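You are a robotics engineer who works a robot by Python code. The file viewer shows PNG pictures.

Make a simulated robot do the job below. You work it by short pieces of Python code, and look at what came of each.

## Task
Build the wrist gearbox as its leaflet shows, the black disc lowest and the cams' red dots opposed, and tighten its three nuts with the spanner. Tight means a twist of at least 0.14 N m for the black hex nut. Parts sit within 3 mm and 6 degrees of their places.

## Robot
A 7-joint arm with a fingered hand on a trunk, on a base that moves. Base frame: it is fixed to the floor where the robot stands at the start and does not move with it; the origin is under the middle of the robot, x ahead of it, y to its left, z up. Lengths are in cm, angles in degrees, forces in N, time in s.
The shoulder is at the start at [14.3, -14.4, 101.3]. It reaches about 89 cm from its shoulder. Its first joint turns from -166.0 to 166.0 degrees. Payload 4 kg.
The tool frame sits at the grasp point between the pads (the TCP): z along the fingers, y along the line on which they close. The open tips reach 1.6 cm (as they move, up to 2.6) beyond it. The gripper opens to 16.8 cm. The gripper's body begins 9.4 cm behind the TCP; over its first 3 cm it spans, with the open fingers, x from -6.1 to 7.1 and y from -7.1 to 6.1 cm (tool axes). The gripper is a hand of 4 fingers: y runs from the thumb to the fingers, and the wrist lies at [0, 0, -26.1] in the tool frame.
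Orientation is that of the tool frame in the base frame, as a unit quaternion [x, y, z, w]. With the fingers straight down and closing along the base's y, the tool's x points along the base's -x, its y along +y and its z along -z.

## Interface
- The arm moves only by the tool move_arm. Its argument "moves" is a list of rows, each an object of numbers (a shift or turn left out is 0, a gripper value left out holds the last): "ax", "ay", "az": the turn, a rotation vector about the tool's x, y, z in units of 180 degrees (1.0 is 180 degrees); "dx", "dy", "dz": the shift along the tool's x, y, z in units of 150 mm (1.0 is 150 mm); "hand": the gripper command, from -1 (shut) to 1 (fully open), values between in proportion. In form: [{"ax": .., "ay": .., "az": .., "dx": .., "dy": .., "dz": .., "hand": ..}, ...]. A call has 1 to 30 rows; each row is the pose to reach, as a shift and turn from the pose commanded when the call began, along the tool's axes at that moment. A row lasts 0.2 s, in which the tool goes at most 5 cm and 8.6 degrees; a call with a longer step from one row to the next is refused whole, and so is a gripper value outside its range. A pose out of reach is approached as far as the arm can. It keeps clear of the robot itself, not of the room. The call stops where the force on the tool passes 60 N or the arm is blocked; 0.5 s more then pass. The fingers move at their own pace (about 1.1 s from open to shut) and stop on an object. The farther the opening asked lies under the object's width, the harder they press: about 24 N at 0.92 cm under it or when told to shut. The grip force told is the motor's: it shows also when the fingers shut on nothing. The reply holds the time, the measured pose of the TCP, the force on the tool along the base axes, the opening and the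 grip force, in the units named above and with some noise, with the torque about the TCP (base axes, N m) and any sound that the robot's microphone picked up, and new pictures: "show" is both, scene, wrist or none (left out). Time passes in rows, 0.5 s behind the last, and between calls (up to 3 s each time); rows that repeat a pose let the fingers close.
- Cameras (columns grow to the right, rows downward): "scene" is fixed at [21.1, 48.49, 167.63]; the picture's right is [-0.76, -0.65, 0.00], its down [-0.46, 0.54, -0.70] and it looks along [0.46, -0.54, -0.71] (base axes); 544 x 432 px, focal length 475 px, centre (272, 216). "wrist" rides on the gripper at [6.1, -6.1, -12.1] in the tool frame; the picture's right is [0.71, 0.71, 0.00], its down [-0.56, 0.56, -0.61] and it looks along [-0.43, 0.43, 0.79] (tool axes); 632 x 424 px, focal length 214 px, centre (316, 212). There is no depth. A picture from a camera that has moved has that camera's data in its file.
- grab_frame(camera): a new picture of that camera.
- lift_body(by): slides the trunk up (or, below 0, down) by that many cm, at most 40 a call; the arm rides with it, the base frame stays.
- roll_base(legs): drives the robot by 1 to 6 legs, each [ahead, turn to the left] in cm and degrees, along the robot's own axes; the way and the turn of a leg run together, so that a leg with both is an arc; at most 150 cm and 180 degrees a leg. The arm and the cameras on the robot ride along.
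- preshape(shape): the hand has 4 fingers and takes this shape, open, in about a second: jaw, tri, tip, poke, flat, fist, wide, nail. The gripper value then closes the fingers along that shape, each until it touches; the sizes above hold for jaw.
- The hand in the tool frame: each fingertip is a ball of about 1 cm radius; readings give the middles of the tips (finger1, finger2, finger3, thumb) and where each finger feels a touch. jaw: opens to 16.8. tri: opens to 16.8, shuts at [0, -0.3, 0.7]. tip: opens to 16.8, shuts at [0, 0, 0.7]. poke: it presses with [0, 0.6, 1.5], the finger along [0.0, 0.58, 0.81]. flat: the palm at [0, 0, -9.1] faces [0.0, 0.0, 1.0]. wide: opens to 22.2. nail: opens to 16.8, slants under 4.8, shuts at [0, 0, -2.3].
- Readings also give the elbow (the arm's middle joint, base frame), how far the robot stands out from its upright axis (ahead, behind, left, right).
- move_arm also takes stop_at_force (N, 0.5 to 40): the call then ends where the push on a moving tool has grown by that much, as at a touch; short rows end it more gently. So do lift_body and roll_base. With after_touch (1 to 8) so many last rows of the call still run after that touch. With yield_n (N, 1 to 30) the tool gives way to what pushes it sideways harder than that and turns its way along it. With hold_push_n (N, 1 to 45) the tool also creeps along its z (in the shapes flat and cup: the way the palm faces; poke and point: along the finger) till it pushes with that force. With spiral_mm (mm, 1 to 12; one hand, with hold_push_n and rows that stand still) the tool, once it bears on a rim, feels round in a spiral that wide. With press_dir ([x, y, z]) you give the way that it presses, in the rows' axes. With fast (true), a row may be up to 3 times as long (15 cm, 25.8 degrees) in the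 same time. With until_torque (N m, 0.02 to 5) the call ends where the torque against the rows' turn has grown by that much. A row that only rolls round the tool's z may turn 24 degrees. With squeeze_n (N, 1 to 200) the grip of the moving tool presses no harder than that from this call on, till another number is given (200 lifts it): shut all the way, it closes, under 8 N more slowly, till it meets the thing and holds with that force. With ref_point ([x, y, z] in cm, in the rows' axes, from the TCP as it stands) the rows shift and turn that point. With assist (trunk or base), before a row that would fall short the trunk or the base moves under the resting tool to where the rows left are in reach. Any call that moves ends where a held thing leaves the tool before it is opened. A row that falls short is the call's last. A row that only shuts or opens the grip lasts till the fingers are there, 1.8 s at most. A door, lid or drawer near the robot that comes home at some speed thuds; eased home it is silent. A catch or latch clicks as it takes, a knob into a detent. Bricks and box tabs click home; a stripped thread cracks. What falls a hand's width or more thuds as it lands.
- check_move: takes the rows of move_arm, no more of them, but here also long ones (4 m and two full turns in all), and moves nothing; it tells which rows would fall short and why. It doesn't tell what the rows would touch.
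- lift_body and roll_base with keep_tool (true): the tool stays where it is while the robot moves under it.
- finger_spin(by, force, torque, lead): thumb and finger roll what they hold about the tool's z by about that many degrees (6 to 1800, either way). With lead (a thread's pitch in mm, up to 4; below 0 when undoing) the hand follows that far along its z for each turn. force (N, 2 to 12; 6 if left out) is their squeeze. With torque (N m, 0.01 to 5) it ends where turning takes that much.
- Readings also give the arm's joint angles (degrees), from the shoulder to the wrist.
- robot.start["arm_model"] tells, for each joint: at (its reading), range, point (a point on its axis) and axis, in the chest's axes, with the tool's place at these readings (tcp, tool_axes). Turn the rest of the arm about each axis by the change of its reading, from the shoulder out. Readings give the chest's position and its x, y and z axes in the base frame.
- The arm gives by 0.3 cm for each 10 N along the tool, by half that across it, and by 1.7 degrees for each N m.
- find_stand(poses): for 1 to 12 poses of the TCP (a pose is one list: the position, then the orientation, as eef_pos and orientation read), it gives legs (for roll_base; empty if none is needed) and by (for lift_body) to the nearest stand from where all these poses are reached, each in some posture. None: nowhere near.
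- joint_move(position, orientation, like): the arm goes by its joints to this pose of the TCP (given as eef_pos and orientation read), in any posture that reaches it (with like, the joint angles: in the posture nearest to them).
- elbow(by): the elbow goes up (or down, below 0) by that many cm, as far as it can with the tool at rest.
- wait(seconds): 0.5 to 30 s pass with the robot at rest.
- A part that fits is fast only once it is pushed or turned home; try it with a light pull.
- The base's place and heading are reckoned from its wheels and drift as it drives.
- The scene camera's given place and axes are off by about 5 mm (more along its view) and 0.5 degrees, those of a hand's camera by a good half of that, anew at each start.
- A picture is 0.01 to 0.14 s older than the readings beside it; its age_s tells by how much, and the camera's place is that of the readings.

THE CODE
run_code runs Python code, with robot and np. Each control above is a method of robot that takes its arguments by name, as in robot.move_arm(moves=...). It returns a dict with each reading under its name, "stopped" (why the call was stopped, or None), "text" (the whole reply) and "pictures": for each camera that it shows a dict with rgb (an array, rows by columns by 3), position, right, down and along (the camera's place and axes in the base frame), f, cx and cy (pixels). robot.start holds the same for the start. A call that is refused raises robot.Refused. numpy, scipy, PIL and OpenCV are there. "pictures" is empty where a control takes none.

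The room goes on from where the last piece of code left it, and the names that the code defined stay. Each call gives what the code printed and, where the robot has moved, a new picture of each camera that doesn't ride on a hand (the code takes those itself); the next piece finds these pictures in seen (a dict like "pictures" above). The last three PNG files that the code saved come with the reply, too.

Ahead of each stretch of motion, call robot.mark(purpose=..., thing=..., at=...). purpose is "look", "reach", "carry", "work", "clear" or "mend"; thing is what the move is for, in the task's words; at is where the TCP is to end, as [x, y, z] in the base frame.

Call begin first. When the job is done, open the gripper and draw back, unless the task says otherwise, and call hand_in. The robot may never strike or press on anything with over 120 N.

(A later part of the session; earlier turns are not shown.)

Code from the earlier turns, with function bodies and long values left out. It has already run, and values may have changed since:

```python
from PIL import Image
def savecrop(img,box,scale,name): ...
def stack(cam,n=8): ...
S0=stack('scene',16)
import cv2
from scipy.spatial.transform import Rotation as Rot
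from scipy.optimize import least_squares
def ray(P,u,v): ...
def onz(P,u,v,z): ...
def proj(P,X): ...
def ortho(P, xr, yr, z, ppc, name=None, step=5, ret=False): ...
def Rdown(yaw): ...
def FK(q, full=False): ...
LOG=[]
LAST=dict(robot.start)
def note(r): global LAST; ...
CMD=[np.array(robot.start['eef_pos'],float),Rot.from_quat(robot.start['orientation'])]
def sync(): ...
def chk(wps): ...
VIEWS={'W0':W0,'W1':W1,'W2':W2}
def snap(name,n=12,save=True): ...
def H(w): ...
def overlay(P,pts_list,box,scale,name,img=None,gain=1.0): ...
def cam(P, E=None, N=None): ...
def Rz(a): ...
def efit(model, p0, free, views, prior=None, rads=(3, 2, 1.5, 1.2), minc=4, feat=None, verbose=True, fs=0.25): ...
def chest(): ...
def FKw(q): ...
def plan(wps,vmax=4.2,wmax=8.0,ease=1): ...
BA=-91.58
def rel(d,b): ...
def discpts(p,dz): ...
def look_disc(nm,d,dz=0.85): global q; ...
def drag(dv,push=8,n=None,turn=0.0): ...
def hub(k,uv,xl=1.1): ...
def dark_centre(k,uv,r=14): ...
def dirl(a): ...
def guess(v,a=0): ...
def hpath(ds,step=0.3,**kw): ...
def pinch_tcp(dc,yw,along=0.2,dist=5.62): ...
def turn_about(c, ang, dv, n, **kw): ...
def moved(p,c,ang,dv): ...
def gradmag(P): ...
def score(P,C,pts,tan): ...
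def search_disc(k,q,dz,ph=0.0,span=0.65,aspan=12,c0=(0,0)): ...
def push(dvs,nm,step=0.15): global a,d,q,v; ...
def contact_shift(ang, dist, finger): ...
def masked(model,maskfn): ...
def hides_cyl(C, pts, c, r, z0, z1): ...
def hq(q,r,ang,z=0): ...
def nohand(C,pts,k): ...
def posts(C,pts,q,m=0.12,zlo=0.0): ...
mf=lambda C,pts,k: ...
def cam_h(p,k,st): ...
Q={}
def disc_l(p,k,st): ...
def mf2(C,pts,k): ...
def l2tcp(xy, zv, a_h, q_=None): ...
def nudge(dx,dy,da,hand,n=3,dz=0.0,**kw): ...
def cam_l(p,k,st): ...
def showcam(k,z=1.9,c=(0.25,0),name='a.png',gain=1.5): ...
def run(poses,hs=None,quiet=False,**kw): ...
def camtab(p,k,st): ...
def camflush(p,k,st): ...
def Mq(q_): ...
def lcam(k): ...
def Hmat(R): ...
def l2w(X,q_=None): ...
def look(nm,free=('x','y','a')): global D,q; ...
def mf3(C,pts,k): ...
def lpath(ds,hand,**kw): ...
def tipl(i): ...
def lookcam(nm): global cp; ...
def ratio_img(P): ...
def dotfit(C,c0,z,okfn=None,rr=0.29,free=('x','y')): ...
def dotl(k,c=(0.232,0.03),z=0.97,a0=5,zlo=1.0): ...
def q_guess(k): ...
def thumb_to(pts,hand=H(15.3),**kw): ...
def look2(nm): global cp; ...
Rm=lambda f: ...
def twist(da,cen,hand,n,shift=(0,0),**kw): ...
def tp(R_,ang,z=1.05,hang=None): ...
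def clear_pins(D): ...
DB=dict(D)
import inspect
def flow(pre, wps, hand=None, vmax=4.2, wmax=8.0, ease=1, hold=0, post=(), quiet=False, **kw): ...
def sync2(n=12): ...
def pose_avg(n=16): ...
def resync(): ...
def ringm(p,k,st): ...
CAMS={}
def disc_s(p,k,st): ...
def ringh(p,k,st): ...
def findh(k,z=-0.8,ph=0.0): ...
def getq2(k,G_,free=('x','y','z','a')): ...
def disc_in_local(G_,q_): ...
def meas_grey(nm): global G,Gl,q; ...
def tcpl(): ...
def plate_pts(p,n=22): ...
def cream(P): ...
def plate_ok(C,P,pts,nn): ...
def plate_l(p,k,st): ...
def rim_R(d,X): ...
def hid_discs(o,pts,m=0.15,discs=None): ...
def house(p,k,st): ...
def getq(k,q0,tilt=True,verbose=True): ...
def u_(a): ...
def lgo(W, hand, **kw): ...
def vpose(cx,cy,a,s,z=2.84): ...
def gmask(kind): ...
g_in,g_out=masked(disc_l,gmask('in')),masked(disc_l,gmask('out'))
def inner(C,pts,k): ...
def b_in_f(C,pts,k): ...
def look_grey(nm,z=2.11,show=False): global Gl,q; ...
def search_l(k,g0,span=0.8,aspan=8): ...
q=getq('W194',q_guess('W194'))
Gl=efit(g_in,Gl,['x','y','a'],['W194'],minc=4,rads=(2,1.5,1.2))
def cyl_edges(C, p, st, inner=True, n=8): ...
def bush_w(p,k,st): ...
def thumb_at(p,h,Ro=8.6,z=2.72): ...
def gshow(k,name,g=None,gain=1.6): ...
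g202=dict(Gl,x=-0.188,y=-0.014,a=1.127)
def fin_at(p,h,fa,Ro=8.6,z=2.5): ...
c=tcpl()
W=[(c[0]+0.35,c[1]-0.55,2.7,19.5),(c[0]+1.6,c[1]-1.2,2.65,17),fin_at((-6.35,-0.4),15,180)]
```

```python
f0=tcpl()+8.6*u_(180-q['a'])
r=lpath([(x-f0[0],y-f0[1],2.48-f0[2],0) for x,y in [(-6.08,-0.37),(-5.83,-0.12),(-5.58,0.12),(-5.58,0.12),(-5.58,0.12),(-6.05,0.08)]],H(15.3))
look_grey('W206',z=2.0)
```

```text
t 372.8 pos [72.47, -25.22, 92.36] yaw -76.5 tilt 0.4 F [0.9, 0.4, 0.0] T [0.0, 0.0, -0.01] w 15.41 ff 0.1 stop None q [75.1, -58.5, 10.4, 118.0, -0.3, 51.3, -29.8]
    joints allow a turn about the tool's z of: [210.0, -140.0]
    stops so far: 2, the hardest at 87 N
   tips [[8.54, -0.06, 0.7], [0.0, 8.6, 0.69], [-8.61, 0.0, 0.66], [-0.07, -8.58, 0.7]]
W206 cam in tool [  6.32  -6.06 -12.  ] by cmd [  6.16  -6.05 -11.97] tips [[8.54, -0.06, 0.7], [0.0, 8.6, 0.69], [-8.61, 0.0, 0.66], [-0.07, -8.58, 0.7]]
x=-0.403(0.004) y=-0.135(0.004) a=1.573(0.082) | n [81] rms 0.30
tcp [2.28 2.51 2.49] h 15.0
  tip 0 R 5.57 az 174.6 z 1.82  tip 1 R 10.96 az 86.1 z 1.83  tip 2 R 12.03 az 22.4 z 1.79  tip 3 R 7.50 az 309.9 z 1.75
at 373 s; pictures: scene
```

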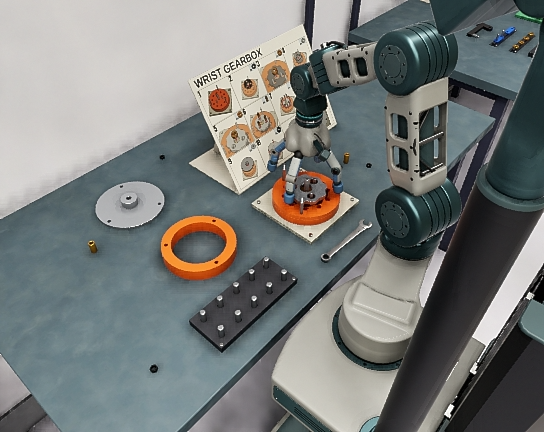

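```python
f0=tcpl()+8.6*u_(180-q['a']); print(f0)
r=lpath([(x-f0[0],y-f0[1],2.46-f0[2],0) for x,y in [(-5.78,0.2),(-5.6,0.32),(-5.45,0.47),(-5.45,0.47),(-5.45,0.47),(-5.95,0.35)]],H(15.3))
look_grey('W207',z=2.0); print(tcpl()+8.6*u_(180-q['a']))
```

```text
[-6.03  0.28  2.49]
t 374.5 pos [72.52, -25.28, 92.34] yaw -76.5 tilt 0.4 F [0.0, 0.1, -0.1] T [-0.01, 0.0, 0.0] w 15.41 ff 0.0 stop None q [75.0, -58.2, 10.6, 117.9, -0.3, 51.3, -30.0]
    joints allow a turn about the tool's z of: [210.0, -140.0]
    stops so far: 2, the hardest at 87 N
   tips [[8.6, -0.04, 0.67], [0.0, 8.6, 0.69], [-8.61, 0.0, 0.66], [-0.07, -8.58, 0.7]]
W207 cam in tool [  6.18  -6.21 -11.94] by cmd [  6.05  -6.21 -11.92] tips [[8.6, -0.04, 0.67], [0.0, 8.6, 0.69], [-8.61, 0.0, 0.66], [-0.07, -8.58, 0.7]]
x=-0.313(0.004) y=-0.066(0.004) a=0.296(0.085) | n [78] rms 0.30
tcp [2.38 2.56 2.43] h 15.1
  tip 0 R 5.61 az 176.2 z 1.78  tip 1 R 10.94 az 87.3 z 1.76  tip 2 R 12.03 az 23.5 z 1.74  tip 3 R 7.53 az 311.2 z 1.70
[-5.92  0.32  2.43]
at 374 s; pictures: scene
```

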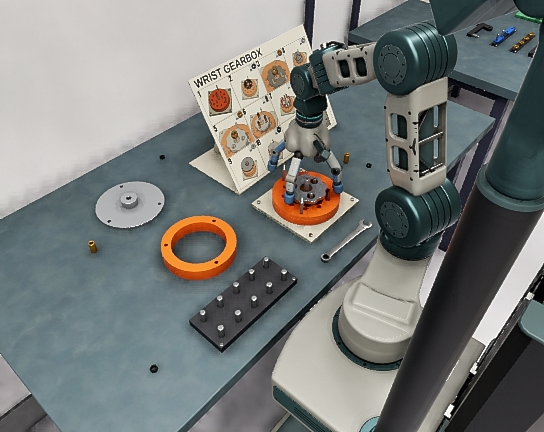

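```python
p0,R0=CMD[0].copy(),CMD[1]; b=Rz(BA)@np.array([-0.3,0.1,0])
robot.mark(purpose='clear',thing='grey disc',at=[float(p0[0]),float(p0[1]),99.0])
r=flow([(p0+b+[0,0,0.8],R0),(p0+b+[0,0,3.2],R0)],[(p0+b+[0,0,7.0],R0)],hand=H(15.3),vmax=3)
look_grey('W208',z=2.0,show=True)
Sx=stack('scene',12); savecrop(Sx['rgb'],(272,0,544,432),2.6,'a.png')
a1=ortho(VIEWS['W0'] and cam(VIEWS['W0']),(-40,120),(-170,40),0,5,None,step=20)
Image.fromarray(a1).save('b.png')
```

```text
t 375.9 pos [72.6, -25.16, 99.36] yaw -76.4 tilt 0.3 F [0.3, 1.1, 0.7] T [0.02, -0.01, -0.02] w 15.41 ff 0.0 stop None q [73.1, -56.2, 3.3, 111.8, -0.5, 64.6, -29.9]
    joints allow a turn about the tool's z of: [210.0, -140.0]
    stops so far: 2, the hardest at 87 N
W208 cam in tool [  6.22  -6.13 -11.95] by cmd [  5.95  -6.2  -11.93] tips [[8.6, -0.04, 0.67], [0.0, 8.6, 0.69], [-8.61, 0.0, 0.66], [-0.07, -8.58, 0.7]]
x=-0.301(0.005) y=-0.067(0.005) a=0.503(0.107) | n [99] rms 0.29
tcp [2.12 2.64 9.52] h 15.2
  tip 0 R 5.88 az 175.4 z 8.87  tip 1 R 11.01 az 88.6 z 8.89  tip 2 R 11.82 az 24.3 z 8.84  tip 3 R 7.30 az 310.0 z 8.76
at 376 s; pictures: scene, wrist.png, a.png, b.png
```

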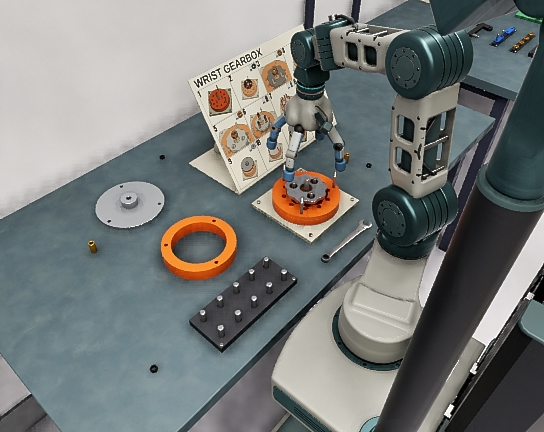

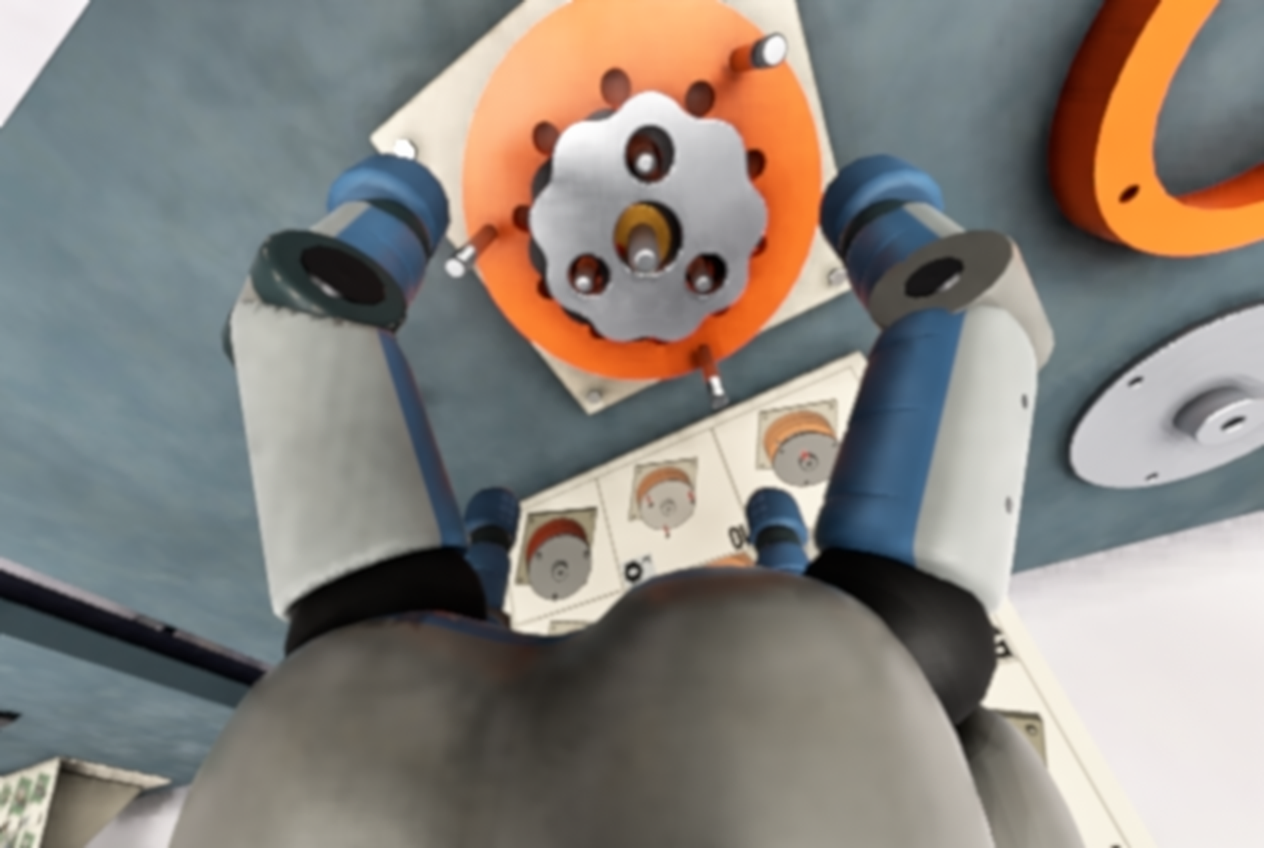

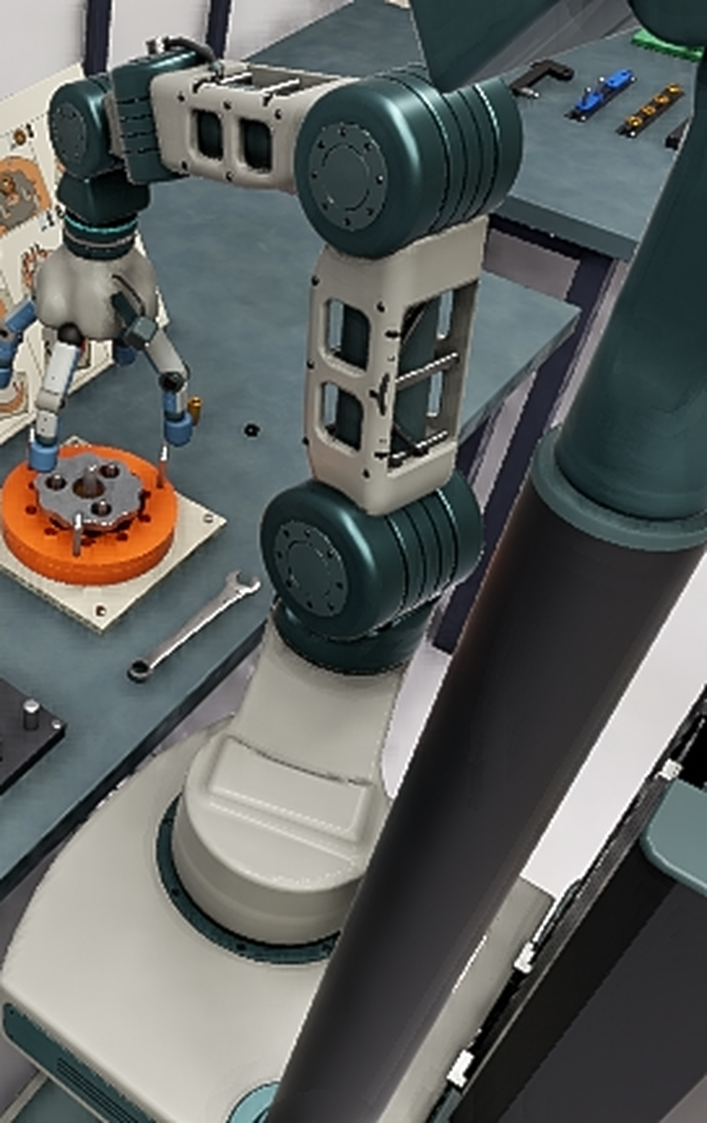

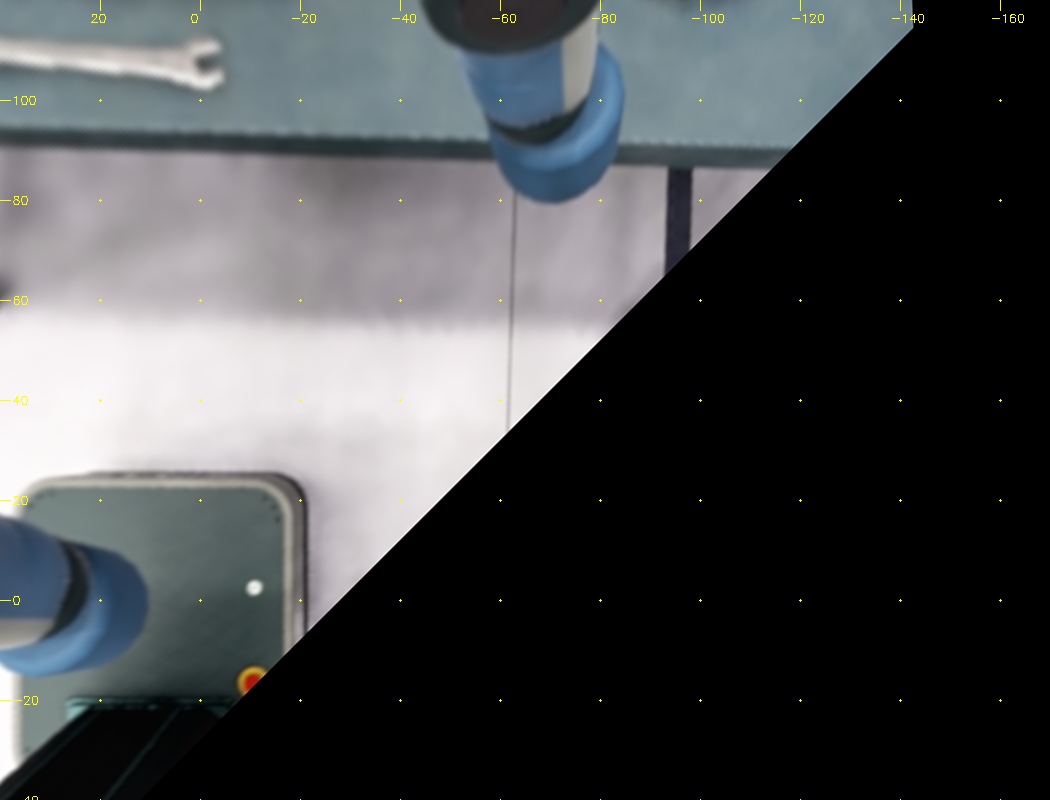

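```python
savecrop(S0['rgb'],(300,60,544,360),3.6,'a.png')
savecrop(VIEWS['W1']['rgb'],(0,0,632,424),2,'b.png')
savecrop(VIEWS['W2']['rgb'],(0,0,632,424),2,'c.png')
for k in ('W1',):
    C=cam(VIEWS[k])
    for uv in [(492,188),(1005,200),(1122,205)]: print(uv,onz(C,uv[0]/2,uv[1]/2,0).round(1))
    for uv in [(118,296),(270,505),(0,370),(270,672)]: print(uv,onz(C,uv[0]/2,uv[1]/2,85.95).round(1))
```

```text
(492, 188) [ 55.4 -86.4   0. ]
(1005, 200) [58.6 40.5  0. ]
(1122, 205) [59.8 70.2 -0. ]
(118, 296) [ 49.6 -91.8  86. ]
(270, 505) [ 73.5 -92.4  86. ]
(0, 370) [  56.1 -106.9   86. ]
(270, 672) [ 115.9 -114.5   86. ]
at 376 s; pictures: a.png, b.png, c.png
```

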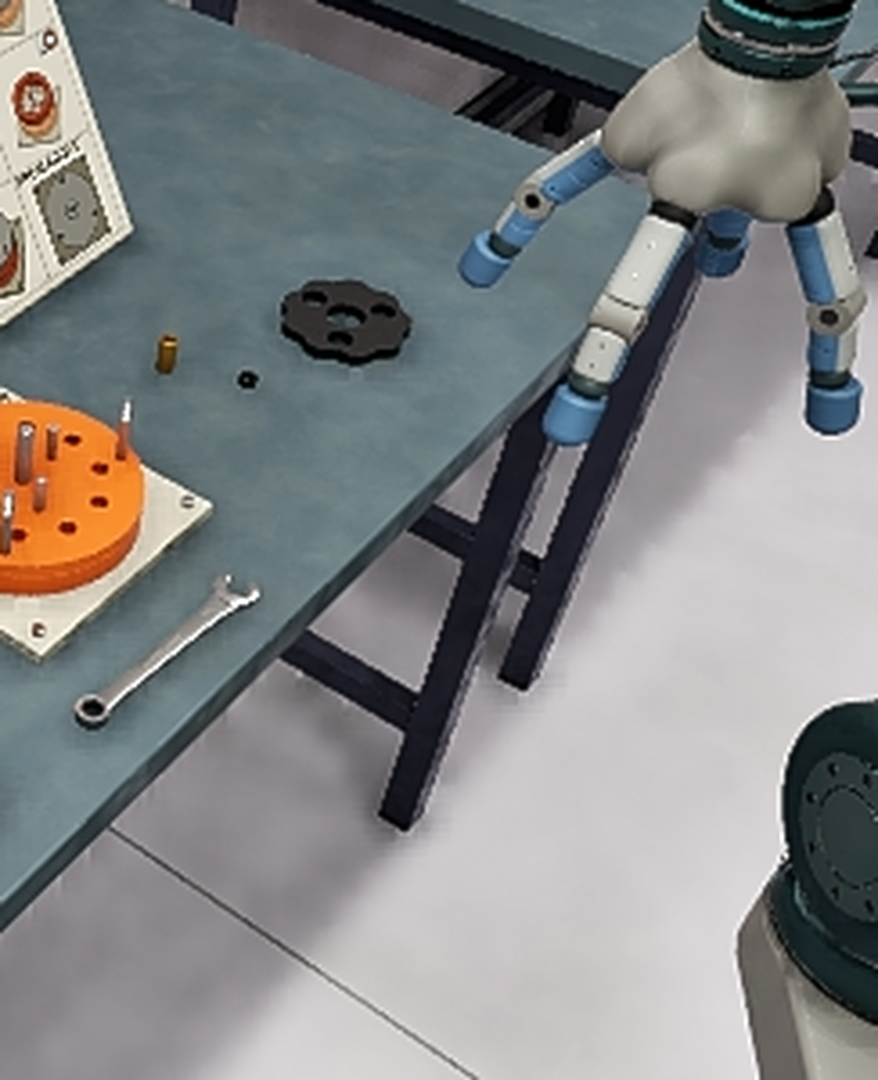

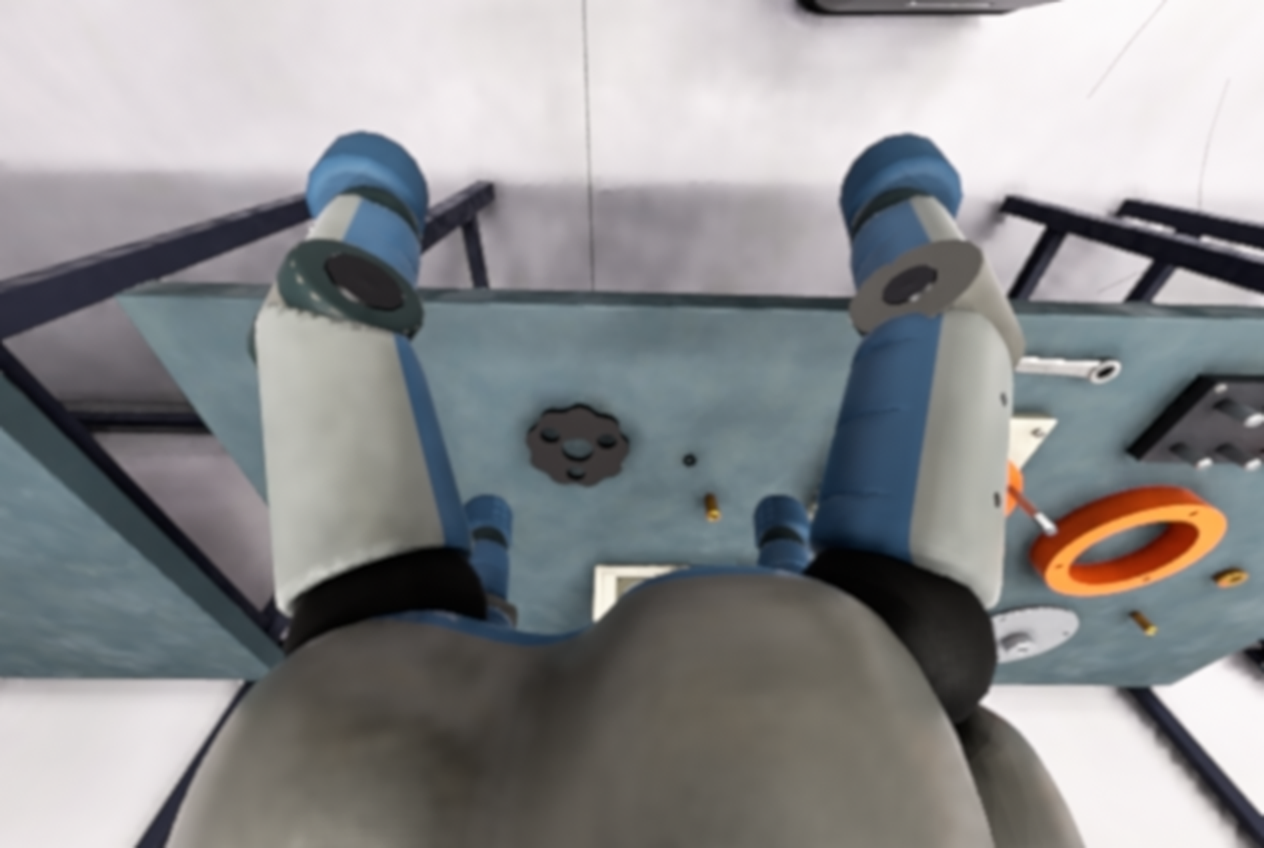

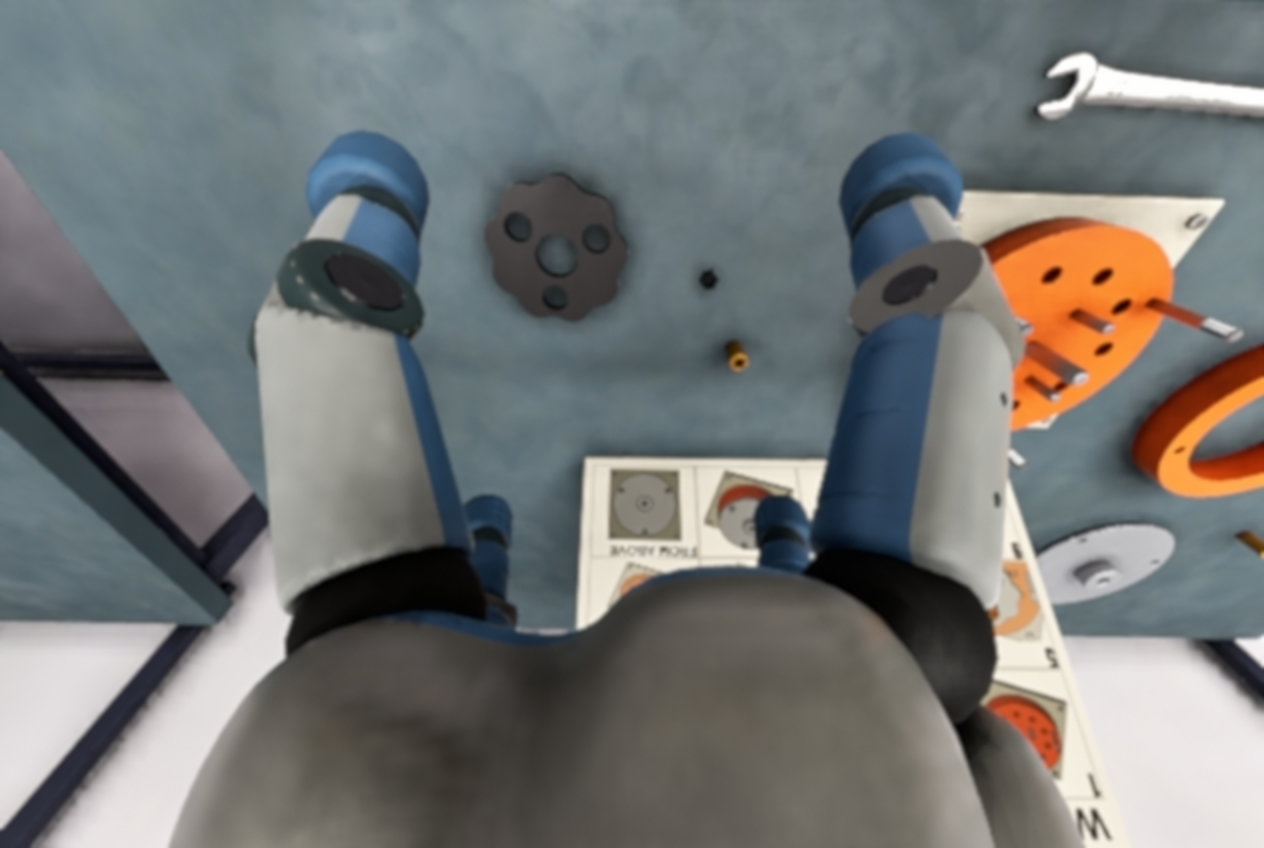

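```python
for uv in [(378,812),(405,830),(430,812)]: print(onz(S0,300+uv[0]/3.6,60+uv[1]/3.6,0).round(1))
def sim_legs(legs,p=None):
    x,y,h=p or LAST['robot x, y, heading']; out=[]
    for s,t in legs:
        for i in range(20):
            h2=h+t/40; x+=s/20*np.cos(np.radians(h2)); y+=s/20*np.sin(np.radians(h2)); h+=t/20; out.append((x,y,h))
    return np.array(out)
legs=[[-23.6,90],[-52.3,0],[21.6,-91.5]]
pp=sim_legs(legs); print(pp[[19,39,59]].round(1))
robot.mark(purpose='reach',thing='second cam',at=[113,-50,88])
r=note(robot.roll_base(legs=legs)); print(r['text']); sync()
```

```text
[ 57.2 -83.3   0. ]
[ 53.5 -83.    0. ]
[ 52.5 -87.3   0. ]
[[ 15.4 -15.   90.2]
 [ 15.6 -67.3  90.2]
 [ 29.4 -53.7  -1.3]]
t: 386.6
eef_pos: [66.4, -81.81, 99.34]
orientation: [0.647, 0.762, 0.002, 0.001]
ft_force: [0.0, 0.4, -0.1]
ft_torque: [0.05, -0.02, 0.02]
grip_width: 15.41
finger_force: 0.0
shape: jaw
fingertips: [[8.6, -0.04, 0.67], [0.0, 8.6, 0.69], [-8.61, 0.0, 0.66], [-0.07, -8.58, 0.7]]
joint angles: [73.0, -56.0, 3.4, 111.8, -0.6, 64.7, -29.9]
elbow: [40.58, -72.23, 134.59]
trunk travel left (down, up): [-56.7, 2.3]
robot x, y, heading: [26.07, -53.54, -4.0]
stands out: [51.7, 25.7, 26.7, 34.9]
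chest position: [26.05, -53.63, 108.3]
chest axes: [[0.9976, -0.0698, 0.0001], [0.0698, 0.9976, 0.0], [-0.0001, 0.0, 1.0]]
stops so far: 2, the hardest at 87 N
cut short: leg 1, 3
at 387 s; pictures: scene
```

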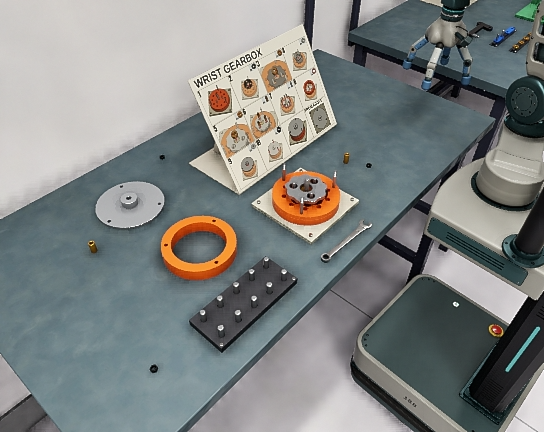

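```python
resync(); snap('W209',n=12)
Sx=stack('scene',12); CAMS['S2']=Sx
tips=np.array([CMD[0]+CMD[1].apply(t) for t in LAST['fingertips']])
c_,Rc_=chest()
def bpts(z,x0,x1,hw): return np.array([c_*[1,1,0]+Rc_@[x,y,0]+[0,0,z] for x in np.linspace(x0,x1,12) for y in (-hw,hw)]+[c_*[1,1,0]+Rc_@[x,y,0]+[0,0,z] for x in (x0,x1) for y in np.linspace(-hw,hw,12)])
overlay(Sx,[proj(Sx,tips),proj(Sx,bpts(80,-12,18,18)),proj(Sx,bpts(14,-25.5,25.5,26))],(340,0,544,432),2.8,'a.png')
C=cam(VIEWS['W209']); ortho(C,(40,125),(-120,-30),85.95,11,'b.png')
```

```text
W209 cam in tool [  6.17  -6.25 -11.94] by cmd [  6.13  -6.18 -12.02] tips [[8.6, -0.04, 0.67], [0.0, 8.6, 0.69], [-8.61, 0.0, 0.66], [-0.07, -8.58, 0.7]]
at 387 s; pictures: wrist.png, a.png, b.png
```

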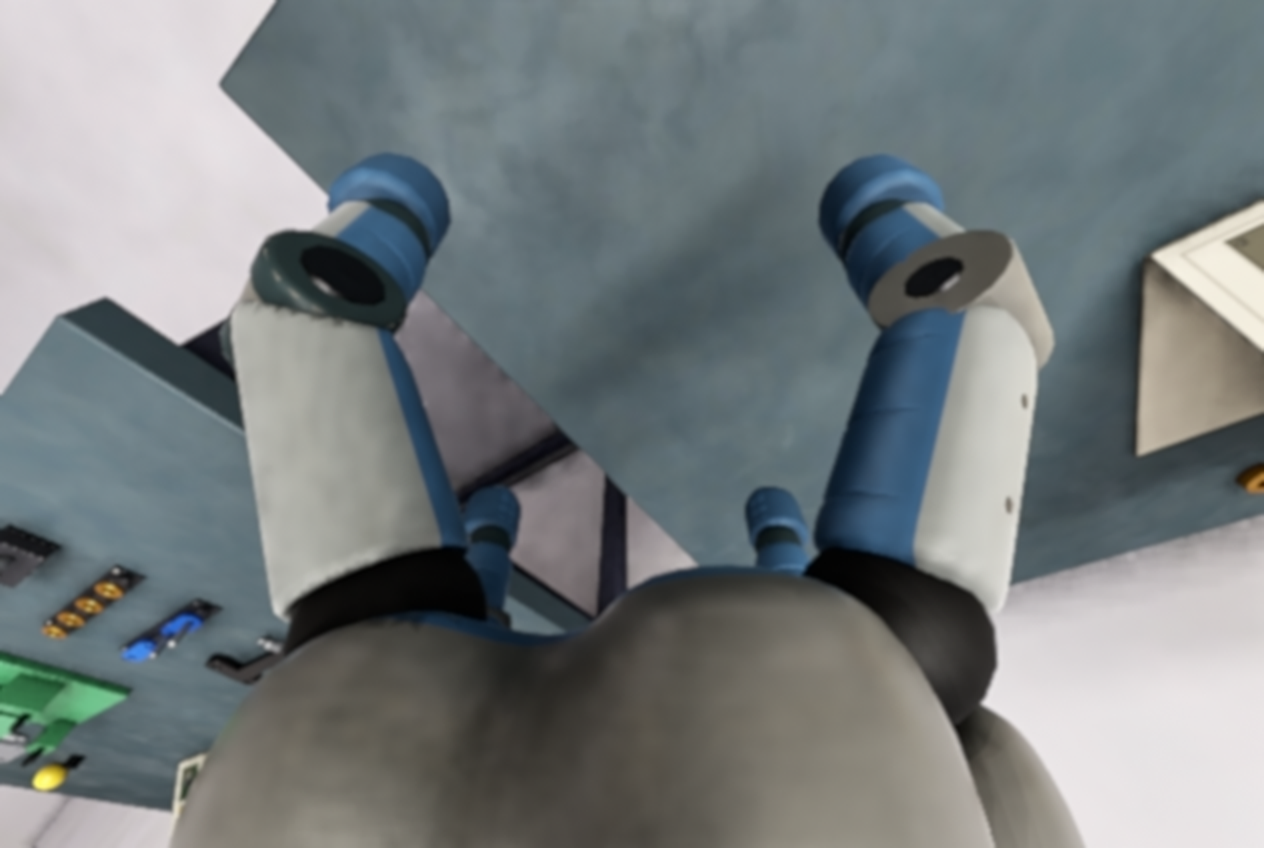

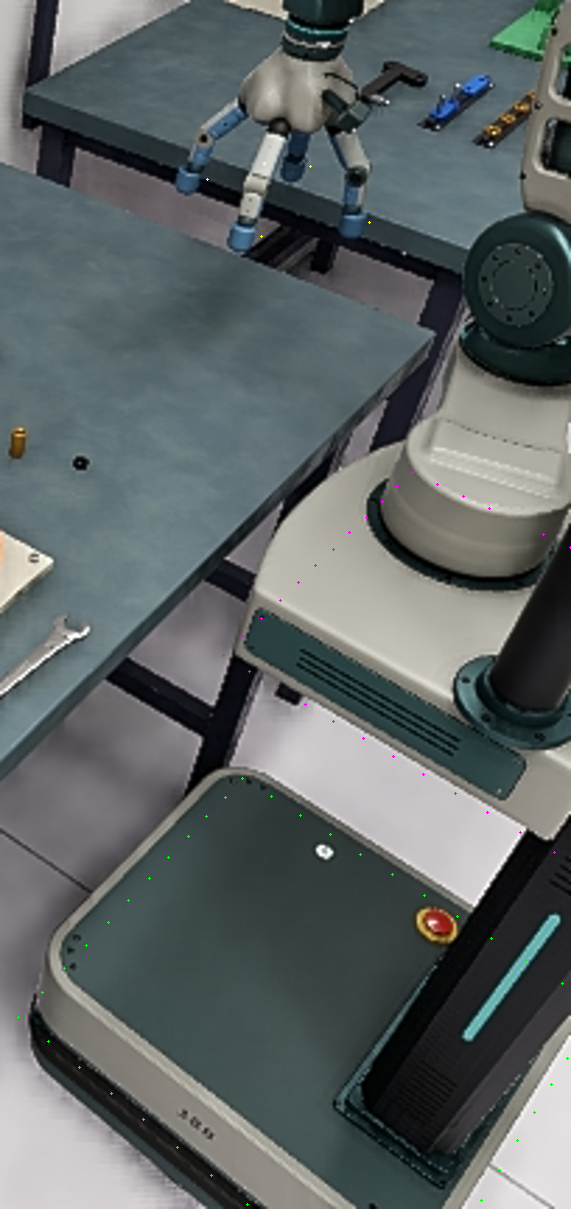

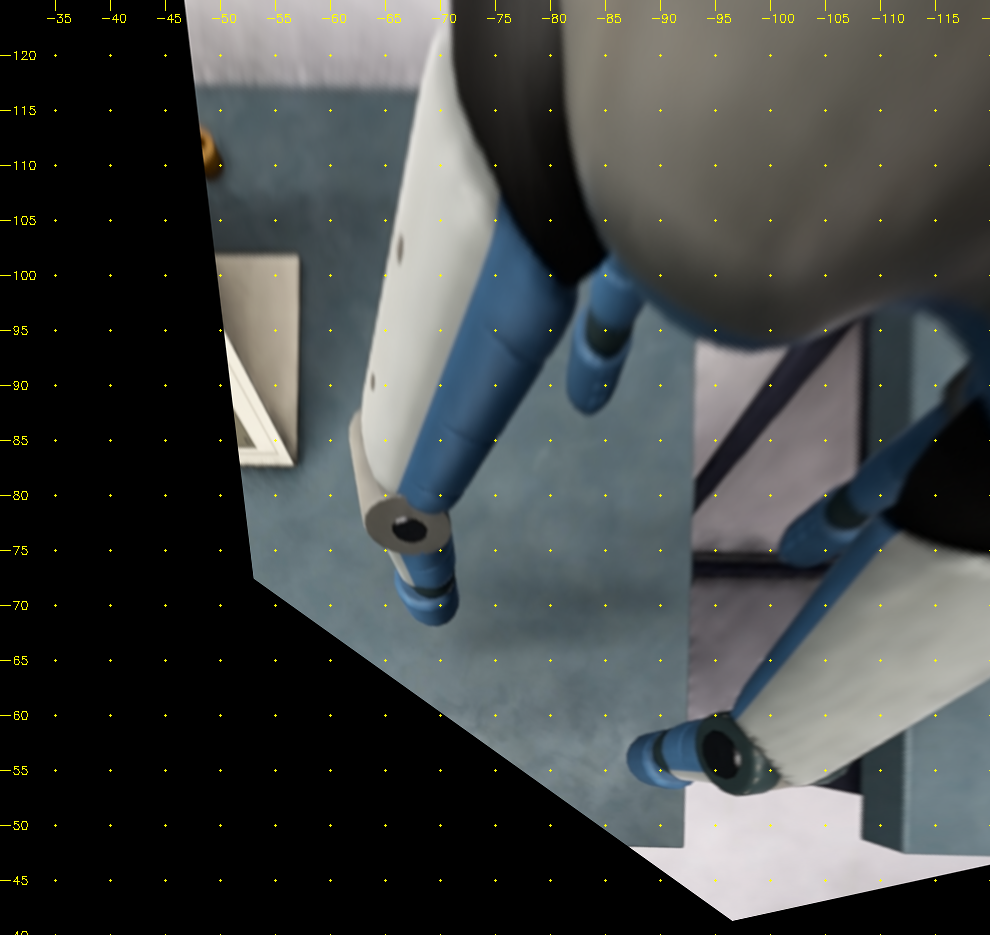

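```python
def ony(P,u,v,y):
    o,d=ray(P,u,v); return o+d*(y-o[1])/d[1]
C=cam(VIEWS['W209'])
print('edge',[ony(C,u/2,v/2,-56.8).round(1) for u,v in [(1149,257),(1205,303),(1262,350)]])
b0=onz(S0,742/2.2-0.5,268/2.2-0.5,86.4); print('scene bottom',b0.round(1),'top',ony(S0,666/2.2-0.5,54/2.2-0.5,b0[1]-0.35).round(1))
print('cam2',onz(C,1258/2,477/2,86.9).round(1))
OFF=np.array([-1.8,-0.3,0])
C80=cam(VIEWS['W80']); C82=cam(VIEWS['W82'])
print('bush3 foot',(onz(C80,97/2,743/2,85.95)+OFF).round(1),(onz(C82,62/2,786/2,85.95)+OFF).round(1),'cam2',(onz(C80,58/2,760/2,86.5)+OFF).round(1))
print('plate corner',(onz(C80,219/2,685/2,86.2)+OFF).round(1),(onz(C82,184/2,730/2,86.2)+OFF).round(1))
am=robot.start['arm_model']; print([(j['range']) for j in am['joints']] if 'joints' in am else am)
print(FKw(LAST['joint angles']))
for l in LOG[10:11]: print(l['fingertips'])
```

```text
edge [array([ 82.8, -56.8,  86.1]), array([ 84.6, -56.8,  89.3]), array([ 86.2, -56.8,  92.1])]
scene bottom [ 84.4 -56.   86.4] top [ 99.3 -56.4 111.7]
cam2 [108.9 -49.8  86.9]
bush3 foot [110.  -41.3  86. ] [110.2 -41.3  86. ] cam2 [111.5 -48.8  86.5]
plate corner [102.1 -15.2  86.2] [101.9 -15.   86.2]
{'at': [59.84, -17.42, -5.33, 95.33, -18.02, 89.99, -114.4], 'range': [[-164.0, 164.0], [-135.0, 135.0], [-84.0, 118.0], [2.0, 147.0], [-84.0, 84.0], [-115.0, 115.0], [-172.0, 172.0]], 'point': [[6.0, 0.01, -15.97], [14.34, -14.35, -7.97], [14.34, -14.35, 0.01], [15.18, -15.12, 26.45], [30.8, -29.39, 30.05], [37.62, -32.48, 30.05], [37.62, -32.48, 23.05]], 'axis': [[0.0, -0.0001, -1.0], [0.0, -0.0001, -1.0], [0.6746, 0.7382, 0.0], [0.6746, 0.7382, 0.0], [0.0, 0.0, -1.0], [0.4131, 0.9107, 0.0], [0.0001, -0.0001, -1.0]], 'slides': [False, False, False, False, False, False, False], 'tcp': [37.62, -32.48, 3.97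], 'tool_axes': [[-1.0, 0.0, -0.0001], [0.0, 1.0, -0.0001], [0.0001, -0.0001, -1.0]]}
(array([ 66.31, -81.73,  99.26]), array([[-0.16,  0.99,  0.  ],
       [ 0.99,  0.16,  0.  ],
       [ 0.  ,  0.  , -1.  ]]), array([[ 32.04, -54.04,  92.33],
       [ 35.77, -70.22, 100.33],
       [ 35.77, -70.22, 108.31],
       [ 40.56, -72.06, 134.27],
       [ 59.87, -79.47, 128.52],
       [ 66.22, -81.83, 125.34],
       [ 66.24, -81.8 , 118.34]]))
[[1.93, -0.01, -2.41], [0.07, 1.97, -2.27], [-2.03, 0.03, -2.44], [-0.02, 0.5, 0.54]]
at 387 s; pictures: none, as the robot has not moved
```

```python
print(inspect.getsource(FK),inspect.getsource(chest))
LF=dict(b=np.array([82.8,86.1]),t=np.array([97.6,111.8]),y0=-56.95,y1=-14.3,wall=117.0)
def d_leaf(X):
    X=np.atleast_2d(X); v=X[:,[0,2]]-LF['b']; e=LF['t']-LF['b']; s=np.clip(v@e/(e@e),0,1); dp=np.linalg.norm(v-s[:,None]*e,axis=1)
    dy=np.maximum(0,np.maximum(LF['y0']-X[:,1],X[:,1]-LF['y1'])); return np.hypot(dp,dy)-0.2
def body(P,Rt,pts,wr=3.5,idle=False):
    S=[]
    for f in np.linspace(0,1,7): S.append((pts[3]*(1-f)+pts[4]*f,4.8,'forearm'))
    S+=[(pts[4],5.8,'j5'),((pts[4]+pts[5])/2,5.0,'link5'),(pts[5],5.0,'j6'),(pts[6],3.8,'j7'),(P+Rt@[0,0,-15.5],3.8,'wrist'),(P+Rt@[0,0,-11.3],6.3,'palm'),(P+Rt@[6.1,-6.1,-12.6],2.2,'cam')]
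    for i,a_ in enumerate((0,90,180,270)):
        d=u_(a_)
        if idle and i in (0,2): S+=[(P+Rt@(d*12.4+[0,0,-1.3]),1.1,'idle'),(P+Rt@(d*9+[0,0,-5.2]),1.4,'idle')]
        else: S+=[(P+Rt@(d*(wr*0.55+4.3)+[0,0,-4]),1.4,'knuckle')]
    return S
def clear(P,Rt,pts,**kw):
    S=body(P,Rt,pts,**kw); X=np.array([s[0] for s in S]); r_=np.array([s[1] for s in S])
    return d_leaf(X)-r_,LF['wall']-X[:,0]-r_,S
def Rtilt(al,tau):
    return Rot.from_rotvec(np.radians(tau)*np.array([np.sin(np.radians(al)),-np.cos(np.radians(al)),0]))*Rdown(al-225)
print(Rtilt(60,40).apply([0,0,1]),Rtilt(60,40).apply([6.1,-6.1,-12.1]))
RNG=np.array(am['range'])
def FKb(qq,c,Rc):
    P,Rt,pts=FK(qq,True); return c+Rc@P,Rc@Rt,c+pts@Rc.T
def solve(p,R,c,Rc,q0,j1=None,w1=0.02):
    Rm=R.as_matrix()
    def f(x):
        P,Rt,_=FKb(x,c,Rc); return np.concatenate([P-p,np.degrees(Rot.from_matrix(Rt@Rm.T).as_rotvec())*0.3,[w1*(x[0]-(q0[0] if j1 is None else j1))]])
    s=least_squares(f,np.clip(q0,RNG[:,0]+1,RNG[:,1]-1),bounds=(RNG[:,0],RNG[:,1])); return s.x,np.linalg.norm(s.fun[:6])
c_=np.array([28.65,-53.7,108.3]); Rc_=Rz(-1.6)
for nm,tg in (('cam',np.array([110.5,-49.2,88.6])),('bush',np.array([110.1,-41.3,89.0]))):
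    for tau in (25,30,35,40,45,50,55):
        out=[]
        for al in (35,45,55,65,75):
            qq,e=solve(tg,Rtilt(al,tau),c_,Rc_,np.array([10,0,70,35,-45,50,100.]),w1=0.002)
            if e<0.05:
                dl_,dw,S=clear(*FKb(qq,c_,Rc_)); out.append('al %d clr %.1f(%s) elb %.0f'%(al,dl_.min(),S[dl_.argmin()][2],qq[3]))
        print(nm,tau,out)
```

```text
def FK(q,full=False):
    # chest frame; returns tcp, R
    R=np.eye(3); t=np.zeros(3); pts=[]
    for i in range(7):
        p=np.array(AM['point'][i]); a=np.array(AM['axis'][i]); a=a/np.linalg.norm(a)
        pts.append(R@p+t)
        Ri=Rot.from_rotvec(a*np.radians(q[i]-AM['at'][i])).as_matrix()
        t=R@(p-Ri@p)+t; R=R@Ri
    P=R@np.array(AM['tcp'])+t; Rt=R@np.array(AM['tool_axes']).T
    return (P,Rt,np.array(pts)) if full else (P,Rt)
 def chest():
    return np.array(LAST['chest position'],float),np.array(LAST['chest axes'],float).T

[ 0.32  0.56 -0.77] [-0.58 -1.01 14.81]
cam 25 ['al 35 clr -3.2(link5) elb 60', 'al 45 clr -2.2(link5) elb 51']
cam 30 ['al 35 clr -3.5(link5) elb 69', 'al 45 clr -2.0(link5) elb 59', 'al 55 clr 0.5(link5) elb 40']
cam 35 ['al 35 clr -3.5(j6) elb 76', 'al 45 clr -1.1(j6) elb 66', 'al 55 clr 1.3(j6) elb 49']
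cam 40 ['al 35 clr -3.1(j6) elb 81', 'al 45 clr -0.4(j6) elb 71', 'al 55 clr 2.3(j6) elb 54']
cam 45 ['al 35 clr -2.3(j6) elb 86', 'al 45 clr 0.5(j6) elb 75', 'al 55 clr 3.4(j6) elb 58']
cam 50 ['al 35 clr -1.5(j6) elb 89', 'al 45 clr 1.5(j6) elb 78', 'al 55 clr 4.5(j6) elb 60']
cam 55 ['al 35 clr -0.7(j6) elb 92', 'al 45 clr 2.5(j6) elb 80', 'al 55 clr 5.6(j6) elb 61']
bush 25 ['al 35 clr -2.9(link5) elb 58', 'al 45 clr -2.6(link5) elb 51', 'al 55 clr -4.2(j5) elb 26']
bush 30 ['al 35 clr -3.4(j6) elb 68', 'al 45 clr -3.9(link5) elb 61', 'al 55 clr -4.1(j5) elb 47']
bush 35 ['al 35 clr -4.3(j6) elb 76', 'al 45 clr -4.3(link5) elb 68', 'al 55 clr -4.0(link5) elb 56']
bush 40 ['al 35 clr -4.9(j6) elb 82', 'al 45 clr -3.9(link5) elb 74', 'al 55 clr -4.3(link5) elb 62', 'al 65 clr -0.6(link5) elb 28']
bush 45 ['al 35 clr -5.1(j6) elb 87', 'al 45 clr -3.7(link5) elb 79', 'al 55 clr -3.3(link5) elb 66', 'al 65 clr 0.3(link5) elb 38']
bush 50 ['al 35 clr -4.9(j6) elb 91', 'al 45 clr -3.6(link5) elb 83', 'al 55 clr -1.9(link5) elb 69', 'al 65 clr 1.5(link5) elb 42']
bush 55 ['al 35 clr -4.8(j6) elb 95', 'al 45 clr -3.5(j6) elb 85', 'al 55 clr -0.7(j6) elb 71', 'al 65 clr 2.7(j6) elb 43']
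at 387 s; pictures: none, as the robot has not moved
```

```python
for nm,tg,taus in (('cam',np.array([110.5,-49.2,88.6]),(30,40,50)),('bush',np.array([110.1,-41.3,89.0]),(45,50,55,60))):
  for bx in (26.07,28.65):
    for tz in (110.4,108.3,100,92):
        c_=np.array([bx,-53.7,tz]); Rc_=Rz(-1.6 if bx>27 else -4); row=[]
        for tau in taus:
            best=(-9,)
            for al in np.arange(45,75,2.5):
                qq,e=solve(tg,Rtilt(al,tau),c_,Rc_,np.array([10,0,70,45,-45,50,100.]),w1=0.002)
                if e<0.05 and qq[3]>30:
                    dl_,dw,S=clear(*FKb(qq,c_,Rc_))
                    if dl_.min()>best[0]: best=(dl_.min(),al,qq)
            row.append('t%d: clr %.1f'%(tau,best[0])+(' al %.0f'%best[1] if len(best)>1 else ''))
        print(nm,bx,tz,row,best[2].round(0) if len(best)>1 else '')
```

```text
cam 26.07 110.4 ['t30: clr -1.9 al 45', 't40: clr 1.6 al 52', 't50: clr 4.5 al 55'] [ 10.   1.  78.  37. -55.  29. 109.]
cam 26.07 108.3 ['t30: clr -1.8 al 45', 't40: clr 1.6 al 52', 't50: clr 4.5 al 55'] [ 10.   1.  75.  38. -56.  30. 111.]
cam 26.07 100 ['t30: clr -9.0', 't40: clr 0.3 al 48', 't50: clr 3.8 al 52'] [ 10.   1.  63.  43. -57.  33. 118.]
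cam 26.07 92 ['t30: clr -9.0', 't40: clr -9.0', 't50: clr 2.3 al 48'] [ 10.   0.  54.  42. -57.  37. 128.]
cam 28.65 110.4 ['t30: clr 1.2 al 58', 't40: clr 3.5 al 60', 't50: clr 5.9 al 60'] [ 10.   6.  75.  42. -60.  30. 104.]
cam 28.65 108.3 ['t30: clr 0.5 al 55', 't40: clr 3.5 al 60', 't50: clr 5.9 al 60'] [ 10.   6.  72.  43. -61.  31. 106.]
cam 28.65 100 ['t30: clr -0.9 al 48', 't40: clr 2.3 al 55', 't50: clr 5.2 al 58'] [ 10.   6.  61.  47. -63.  34. 114.]
cam 28.65 92 ['t30: clr -9.0', 't40: clr 0.3 al 48', 't50: clr 3.8 al 52'] [ 10.   6.  52.  46. -64.  37. 125.]
bush 26.07 110.4 ['t45: clr -2.2 al 58', 't50: clr -0.0 al 60', 't55: clr 1.0 al 60', 't60: clr 1.9 al 60'] [ 10.  -4.  82.  35. -59.  18. 108.]
bush 26.07 108.3 ['t45: clr -2.1 al 58', 't50: clr 0.0 al 60', 't55: clr 1.0 al 60', 't60: clr 1.9 al 60'] [ 10.  -4.  78.  39. -59.  18. 108.]
bush 26.07 100 ['t45: clr -2.6 al 55', 't50: clr -0.6 al 58', 't55: clr 0.1 al 58', 't60: clr 1.9 al 60'] [ 10.  -3.  69.  39. -62.  23. 117.]
bush 26.07 92 ['t45: clr -4.3 al 45', 't50: clr -1.9 al 52', 't55: clr -0.7 al 55', 't60: clr 1.0 al 58'] [ 10.  -4.  61.  36. -64.  27. 128.]
bush 28.65 110.4 ['t45: clr 0.2 al 65', 't50: clr 1.5 al 65', 't55: clr 2.7 al 65', 't60: clr 3.7 al 65'] [ 10.   1.  81.  39. -64.  20. 104.]
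bush 28.65 108.3 ['t45: clr 0.3 al 65', 't50: clr 1.5 al 65', 't55: clr 2.7 al 65', 't60: clr 3.7 al 65'] [ 10.   1.  77.  42. -65.  20. 105.]
bush 28.65 100 ['t45: clr -1.1 al 60', 't50: clr 1.0 al 62', 't55: clr 2.7 al 65', 't60: clr 3.7 al 65'] [ 10.   2.  68.  42. -69.  24. 114.]
bush 28.65 92 ['t45: clr -2.1 al 55', 't50: clr -0.5 al 58', 't55: clr 1.0 al 60', 't60: clr 2.8 al 62'] [ 10.   2.  61.  37. -71.  28. 126.]
at 387 s; pictures: none, as the robot has not moved
```

```python
robot.mark(purpose='reach',thing='second cam',at=[110.5,-49.2,89.5])
r=note(robot.roll_base(legs=[[2.6,2.4]])); print(r['robot x, y, heading'],r['stopped'],r['text'].split('\n')[-1]); resync()
PRE=(np.array([103.0,-63.5,94.0]),Rtilt(58,52))
wps=[(np.array([90,-74,97.0]),Rtilt(90,25)),PRE]
chk(wps)
c_,Rc_=chest(); qq=np.array(LAST['joint angles'])
for p_,R_ in plan(wps):
    qq,e=solve(p_,R_,c_,Rc_,qq,w1=0.01); dl_,dw,S=clear(*FKb(qq,c_,Rc_),wr=10); print(p_.round(0),qq.round(0),'e %.2f clr %.1f %s low %.1f'%(e,dl_.min(),S[dl_.argmin()][2],min(s[0][2]-s[1] for s in S)))
```

```text
[28.65, -53.85, -1.5] None stops so far: 2, the hardest at 87 N
would fall short: row 1, 2 (row 1: joint 5 at its end (1 is at the shoulder); short by 4.4 cm and 13.0 degrees; another posture of the arm reaches the last pose; with assist the robot looks for a place from which the rows are in reach)
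fingertips at the last pose, as now bent (base frame): [[110.5, -63.1, 98.3], [106.5, -69.5, 88.7], [96.2, -63.0, 88.7], [100.2, -56.7, 98.3]]
[ 71. -80.  99.] [ 73. -56.   7. 108.  -3.  66. -24.] e 0.00 clr 22.2 knuckle low 101.5
[ 74. -79.  99.] [ 73. -55.  14. 100. -11.  69. -10.] e 0.00 clr 19.2 knuckle low 100.6
[ 76. -78.  99.] [ 73. -54.  21.  91. -22.  72.   6.] e 0.00 clr 16.4 knuckle low 99.8
[ 79. -77.  98.] [ 73. -52.  30.  79. -38.  75.  27.] e 0.00 clr 13.9 knuckle low 99.0
[ 82. -77.  98.] [ 69. -44.  42.  61. -70.  78.  63.] e 0.01 clr 12.0 knuckle low 98.3
[ 84. -76.  98.] [ 54. -25.  44.  61. -77.  76.  73.] e 0.03 clr 10.7 knuckle low 97.6
[ 87. -75.  97.] [ 35.  -0.  45.  61. -83.  74.  79.] e 0.27 clr 10.4 knuckle low 96.9
[ 89. -74.  97.] [ 33.   2.  49.  56. -84.  70.  88.] e 0.87 clr 10.6 knuckle low 96.0
[ 92. -73.  97.] [ 33.   1.  52.  53. -84.  65.  94.] e 1.01 clr 10.7 knuckle low 94.9
[ 94. -71.  96.] [ 34.  -0.  56.  50. -84.  58. 100.] e 0.73 clr 7.7 knuckle low 93.6
[ 97. -69.  95.] [ 34.  -1.  60.  45. -84.  52. 106.] e 0.29 clr 5.1 knuckle low 92.4
[ 99. -67.  95.] [ 34.  -2.  60.  51. -77.  45. 103.] e 0.00 clr 3.3 knuckle low 91.3
[102. -65.  94.] [ 34.  -4.  58.  60. -69.  36.  99.] e 0.00 clr 3.1 knuckle low 90.1
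[103. -64.  94.] [ 34.  -5.  58.  63. -67.  31.  98.] e 0.00 clr 3.8 knuckle low 89.6
at 388 s; pictures: scene
```

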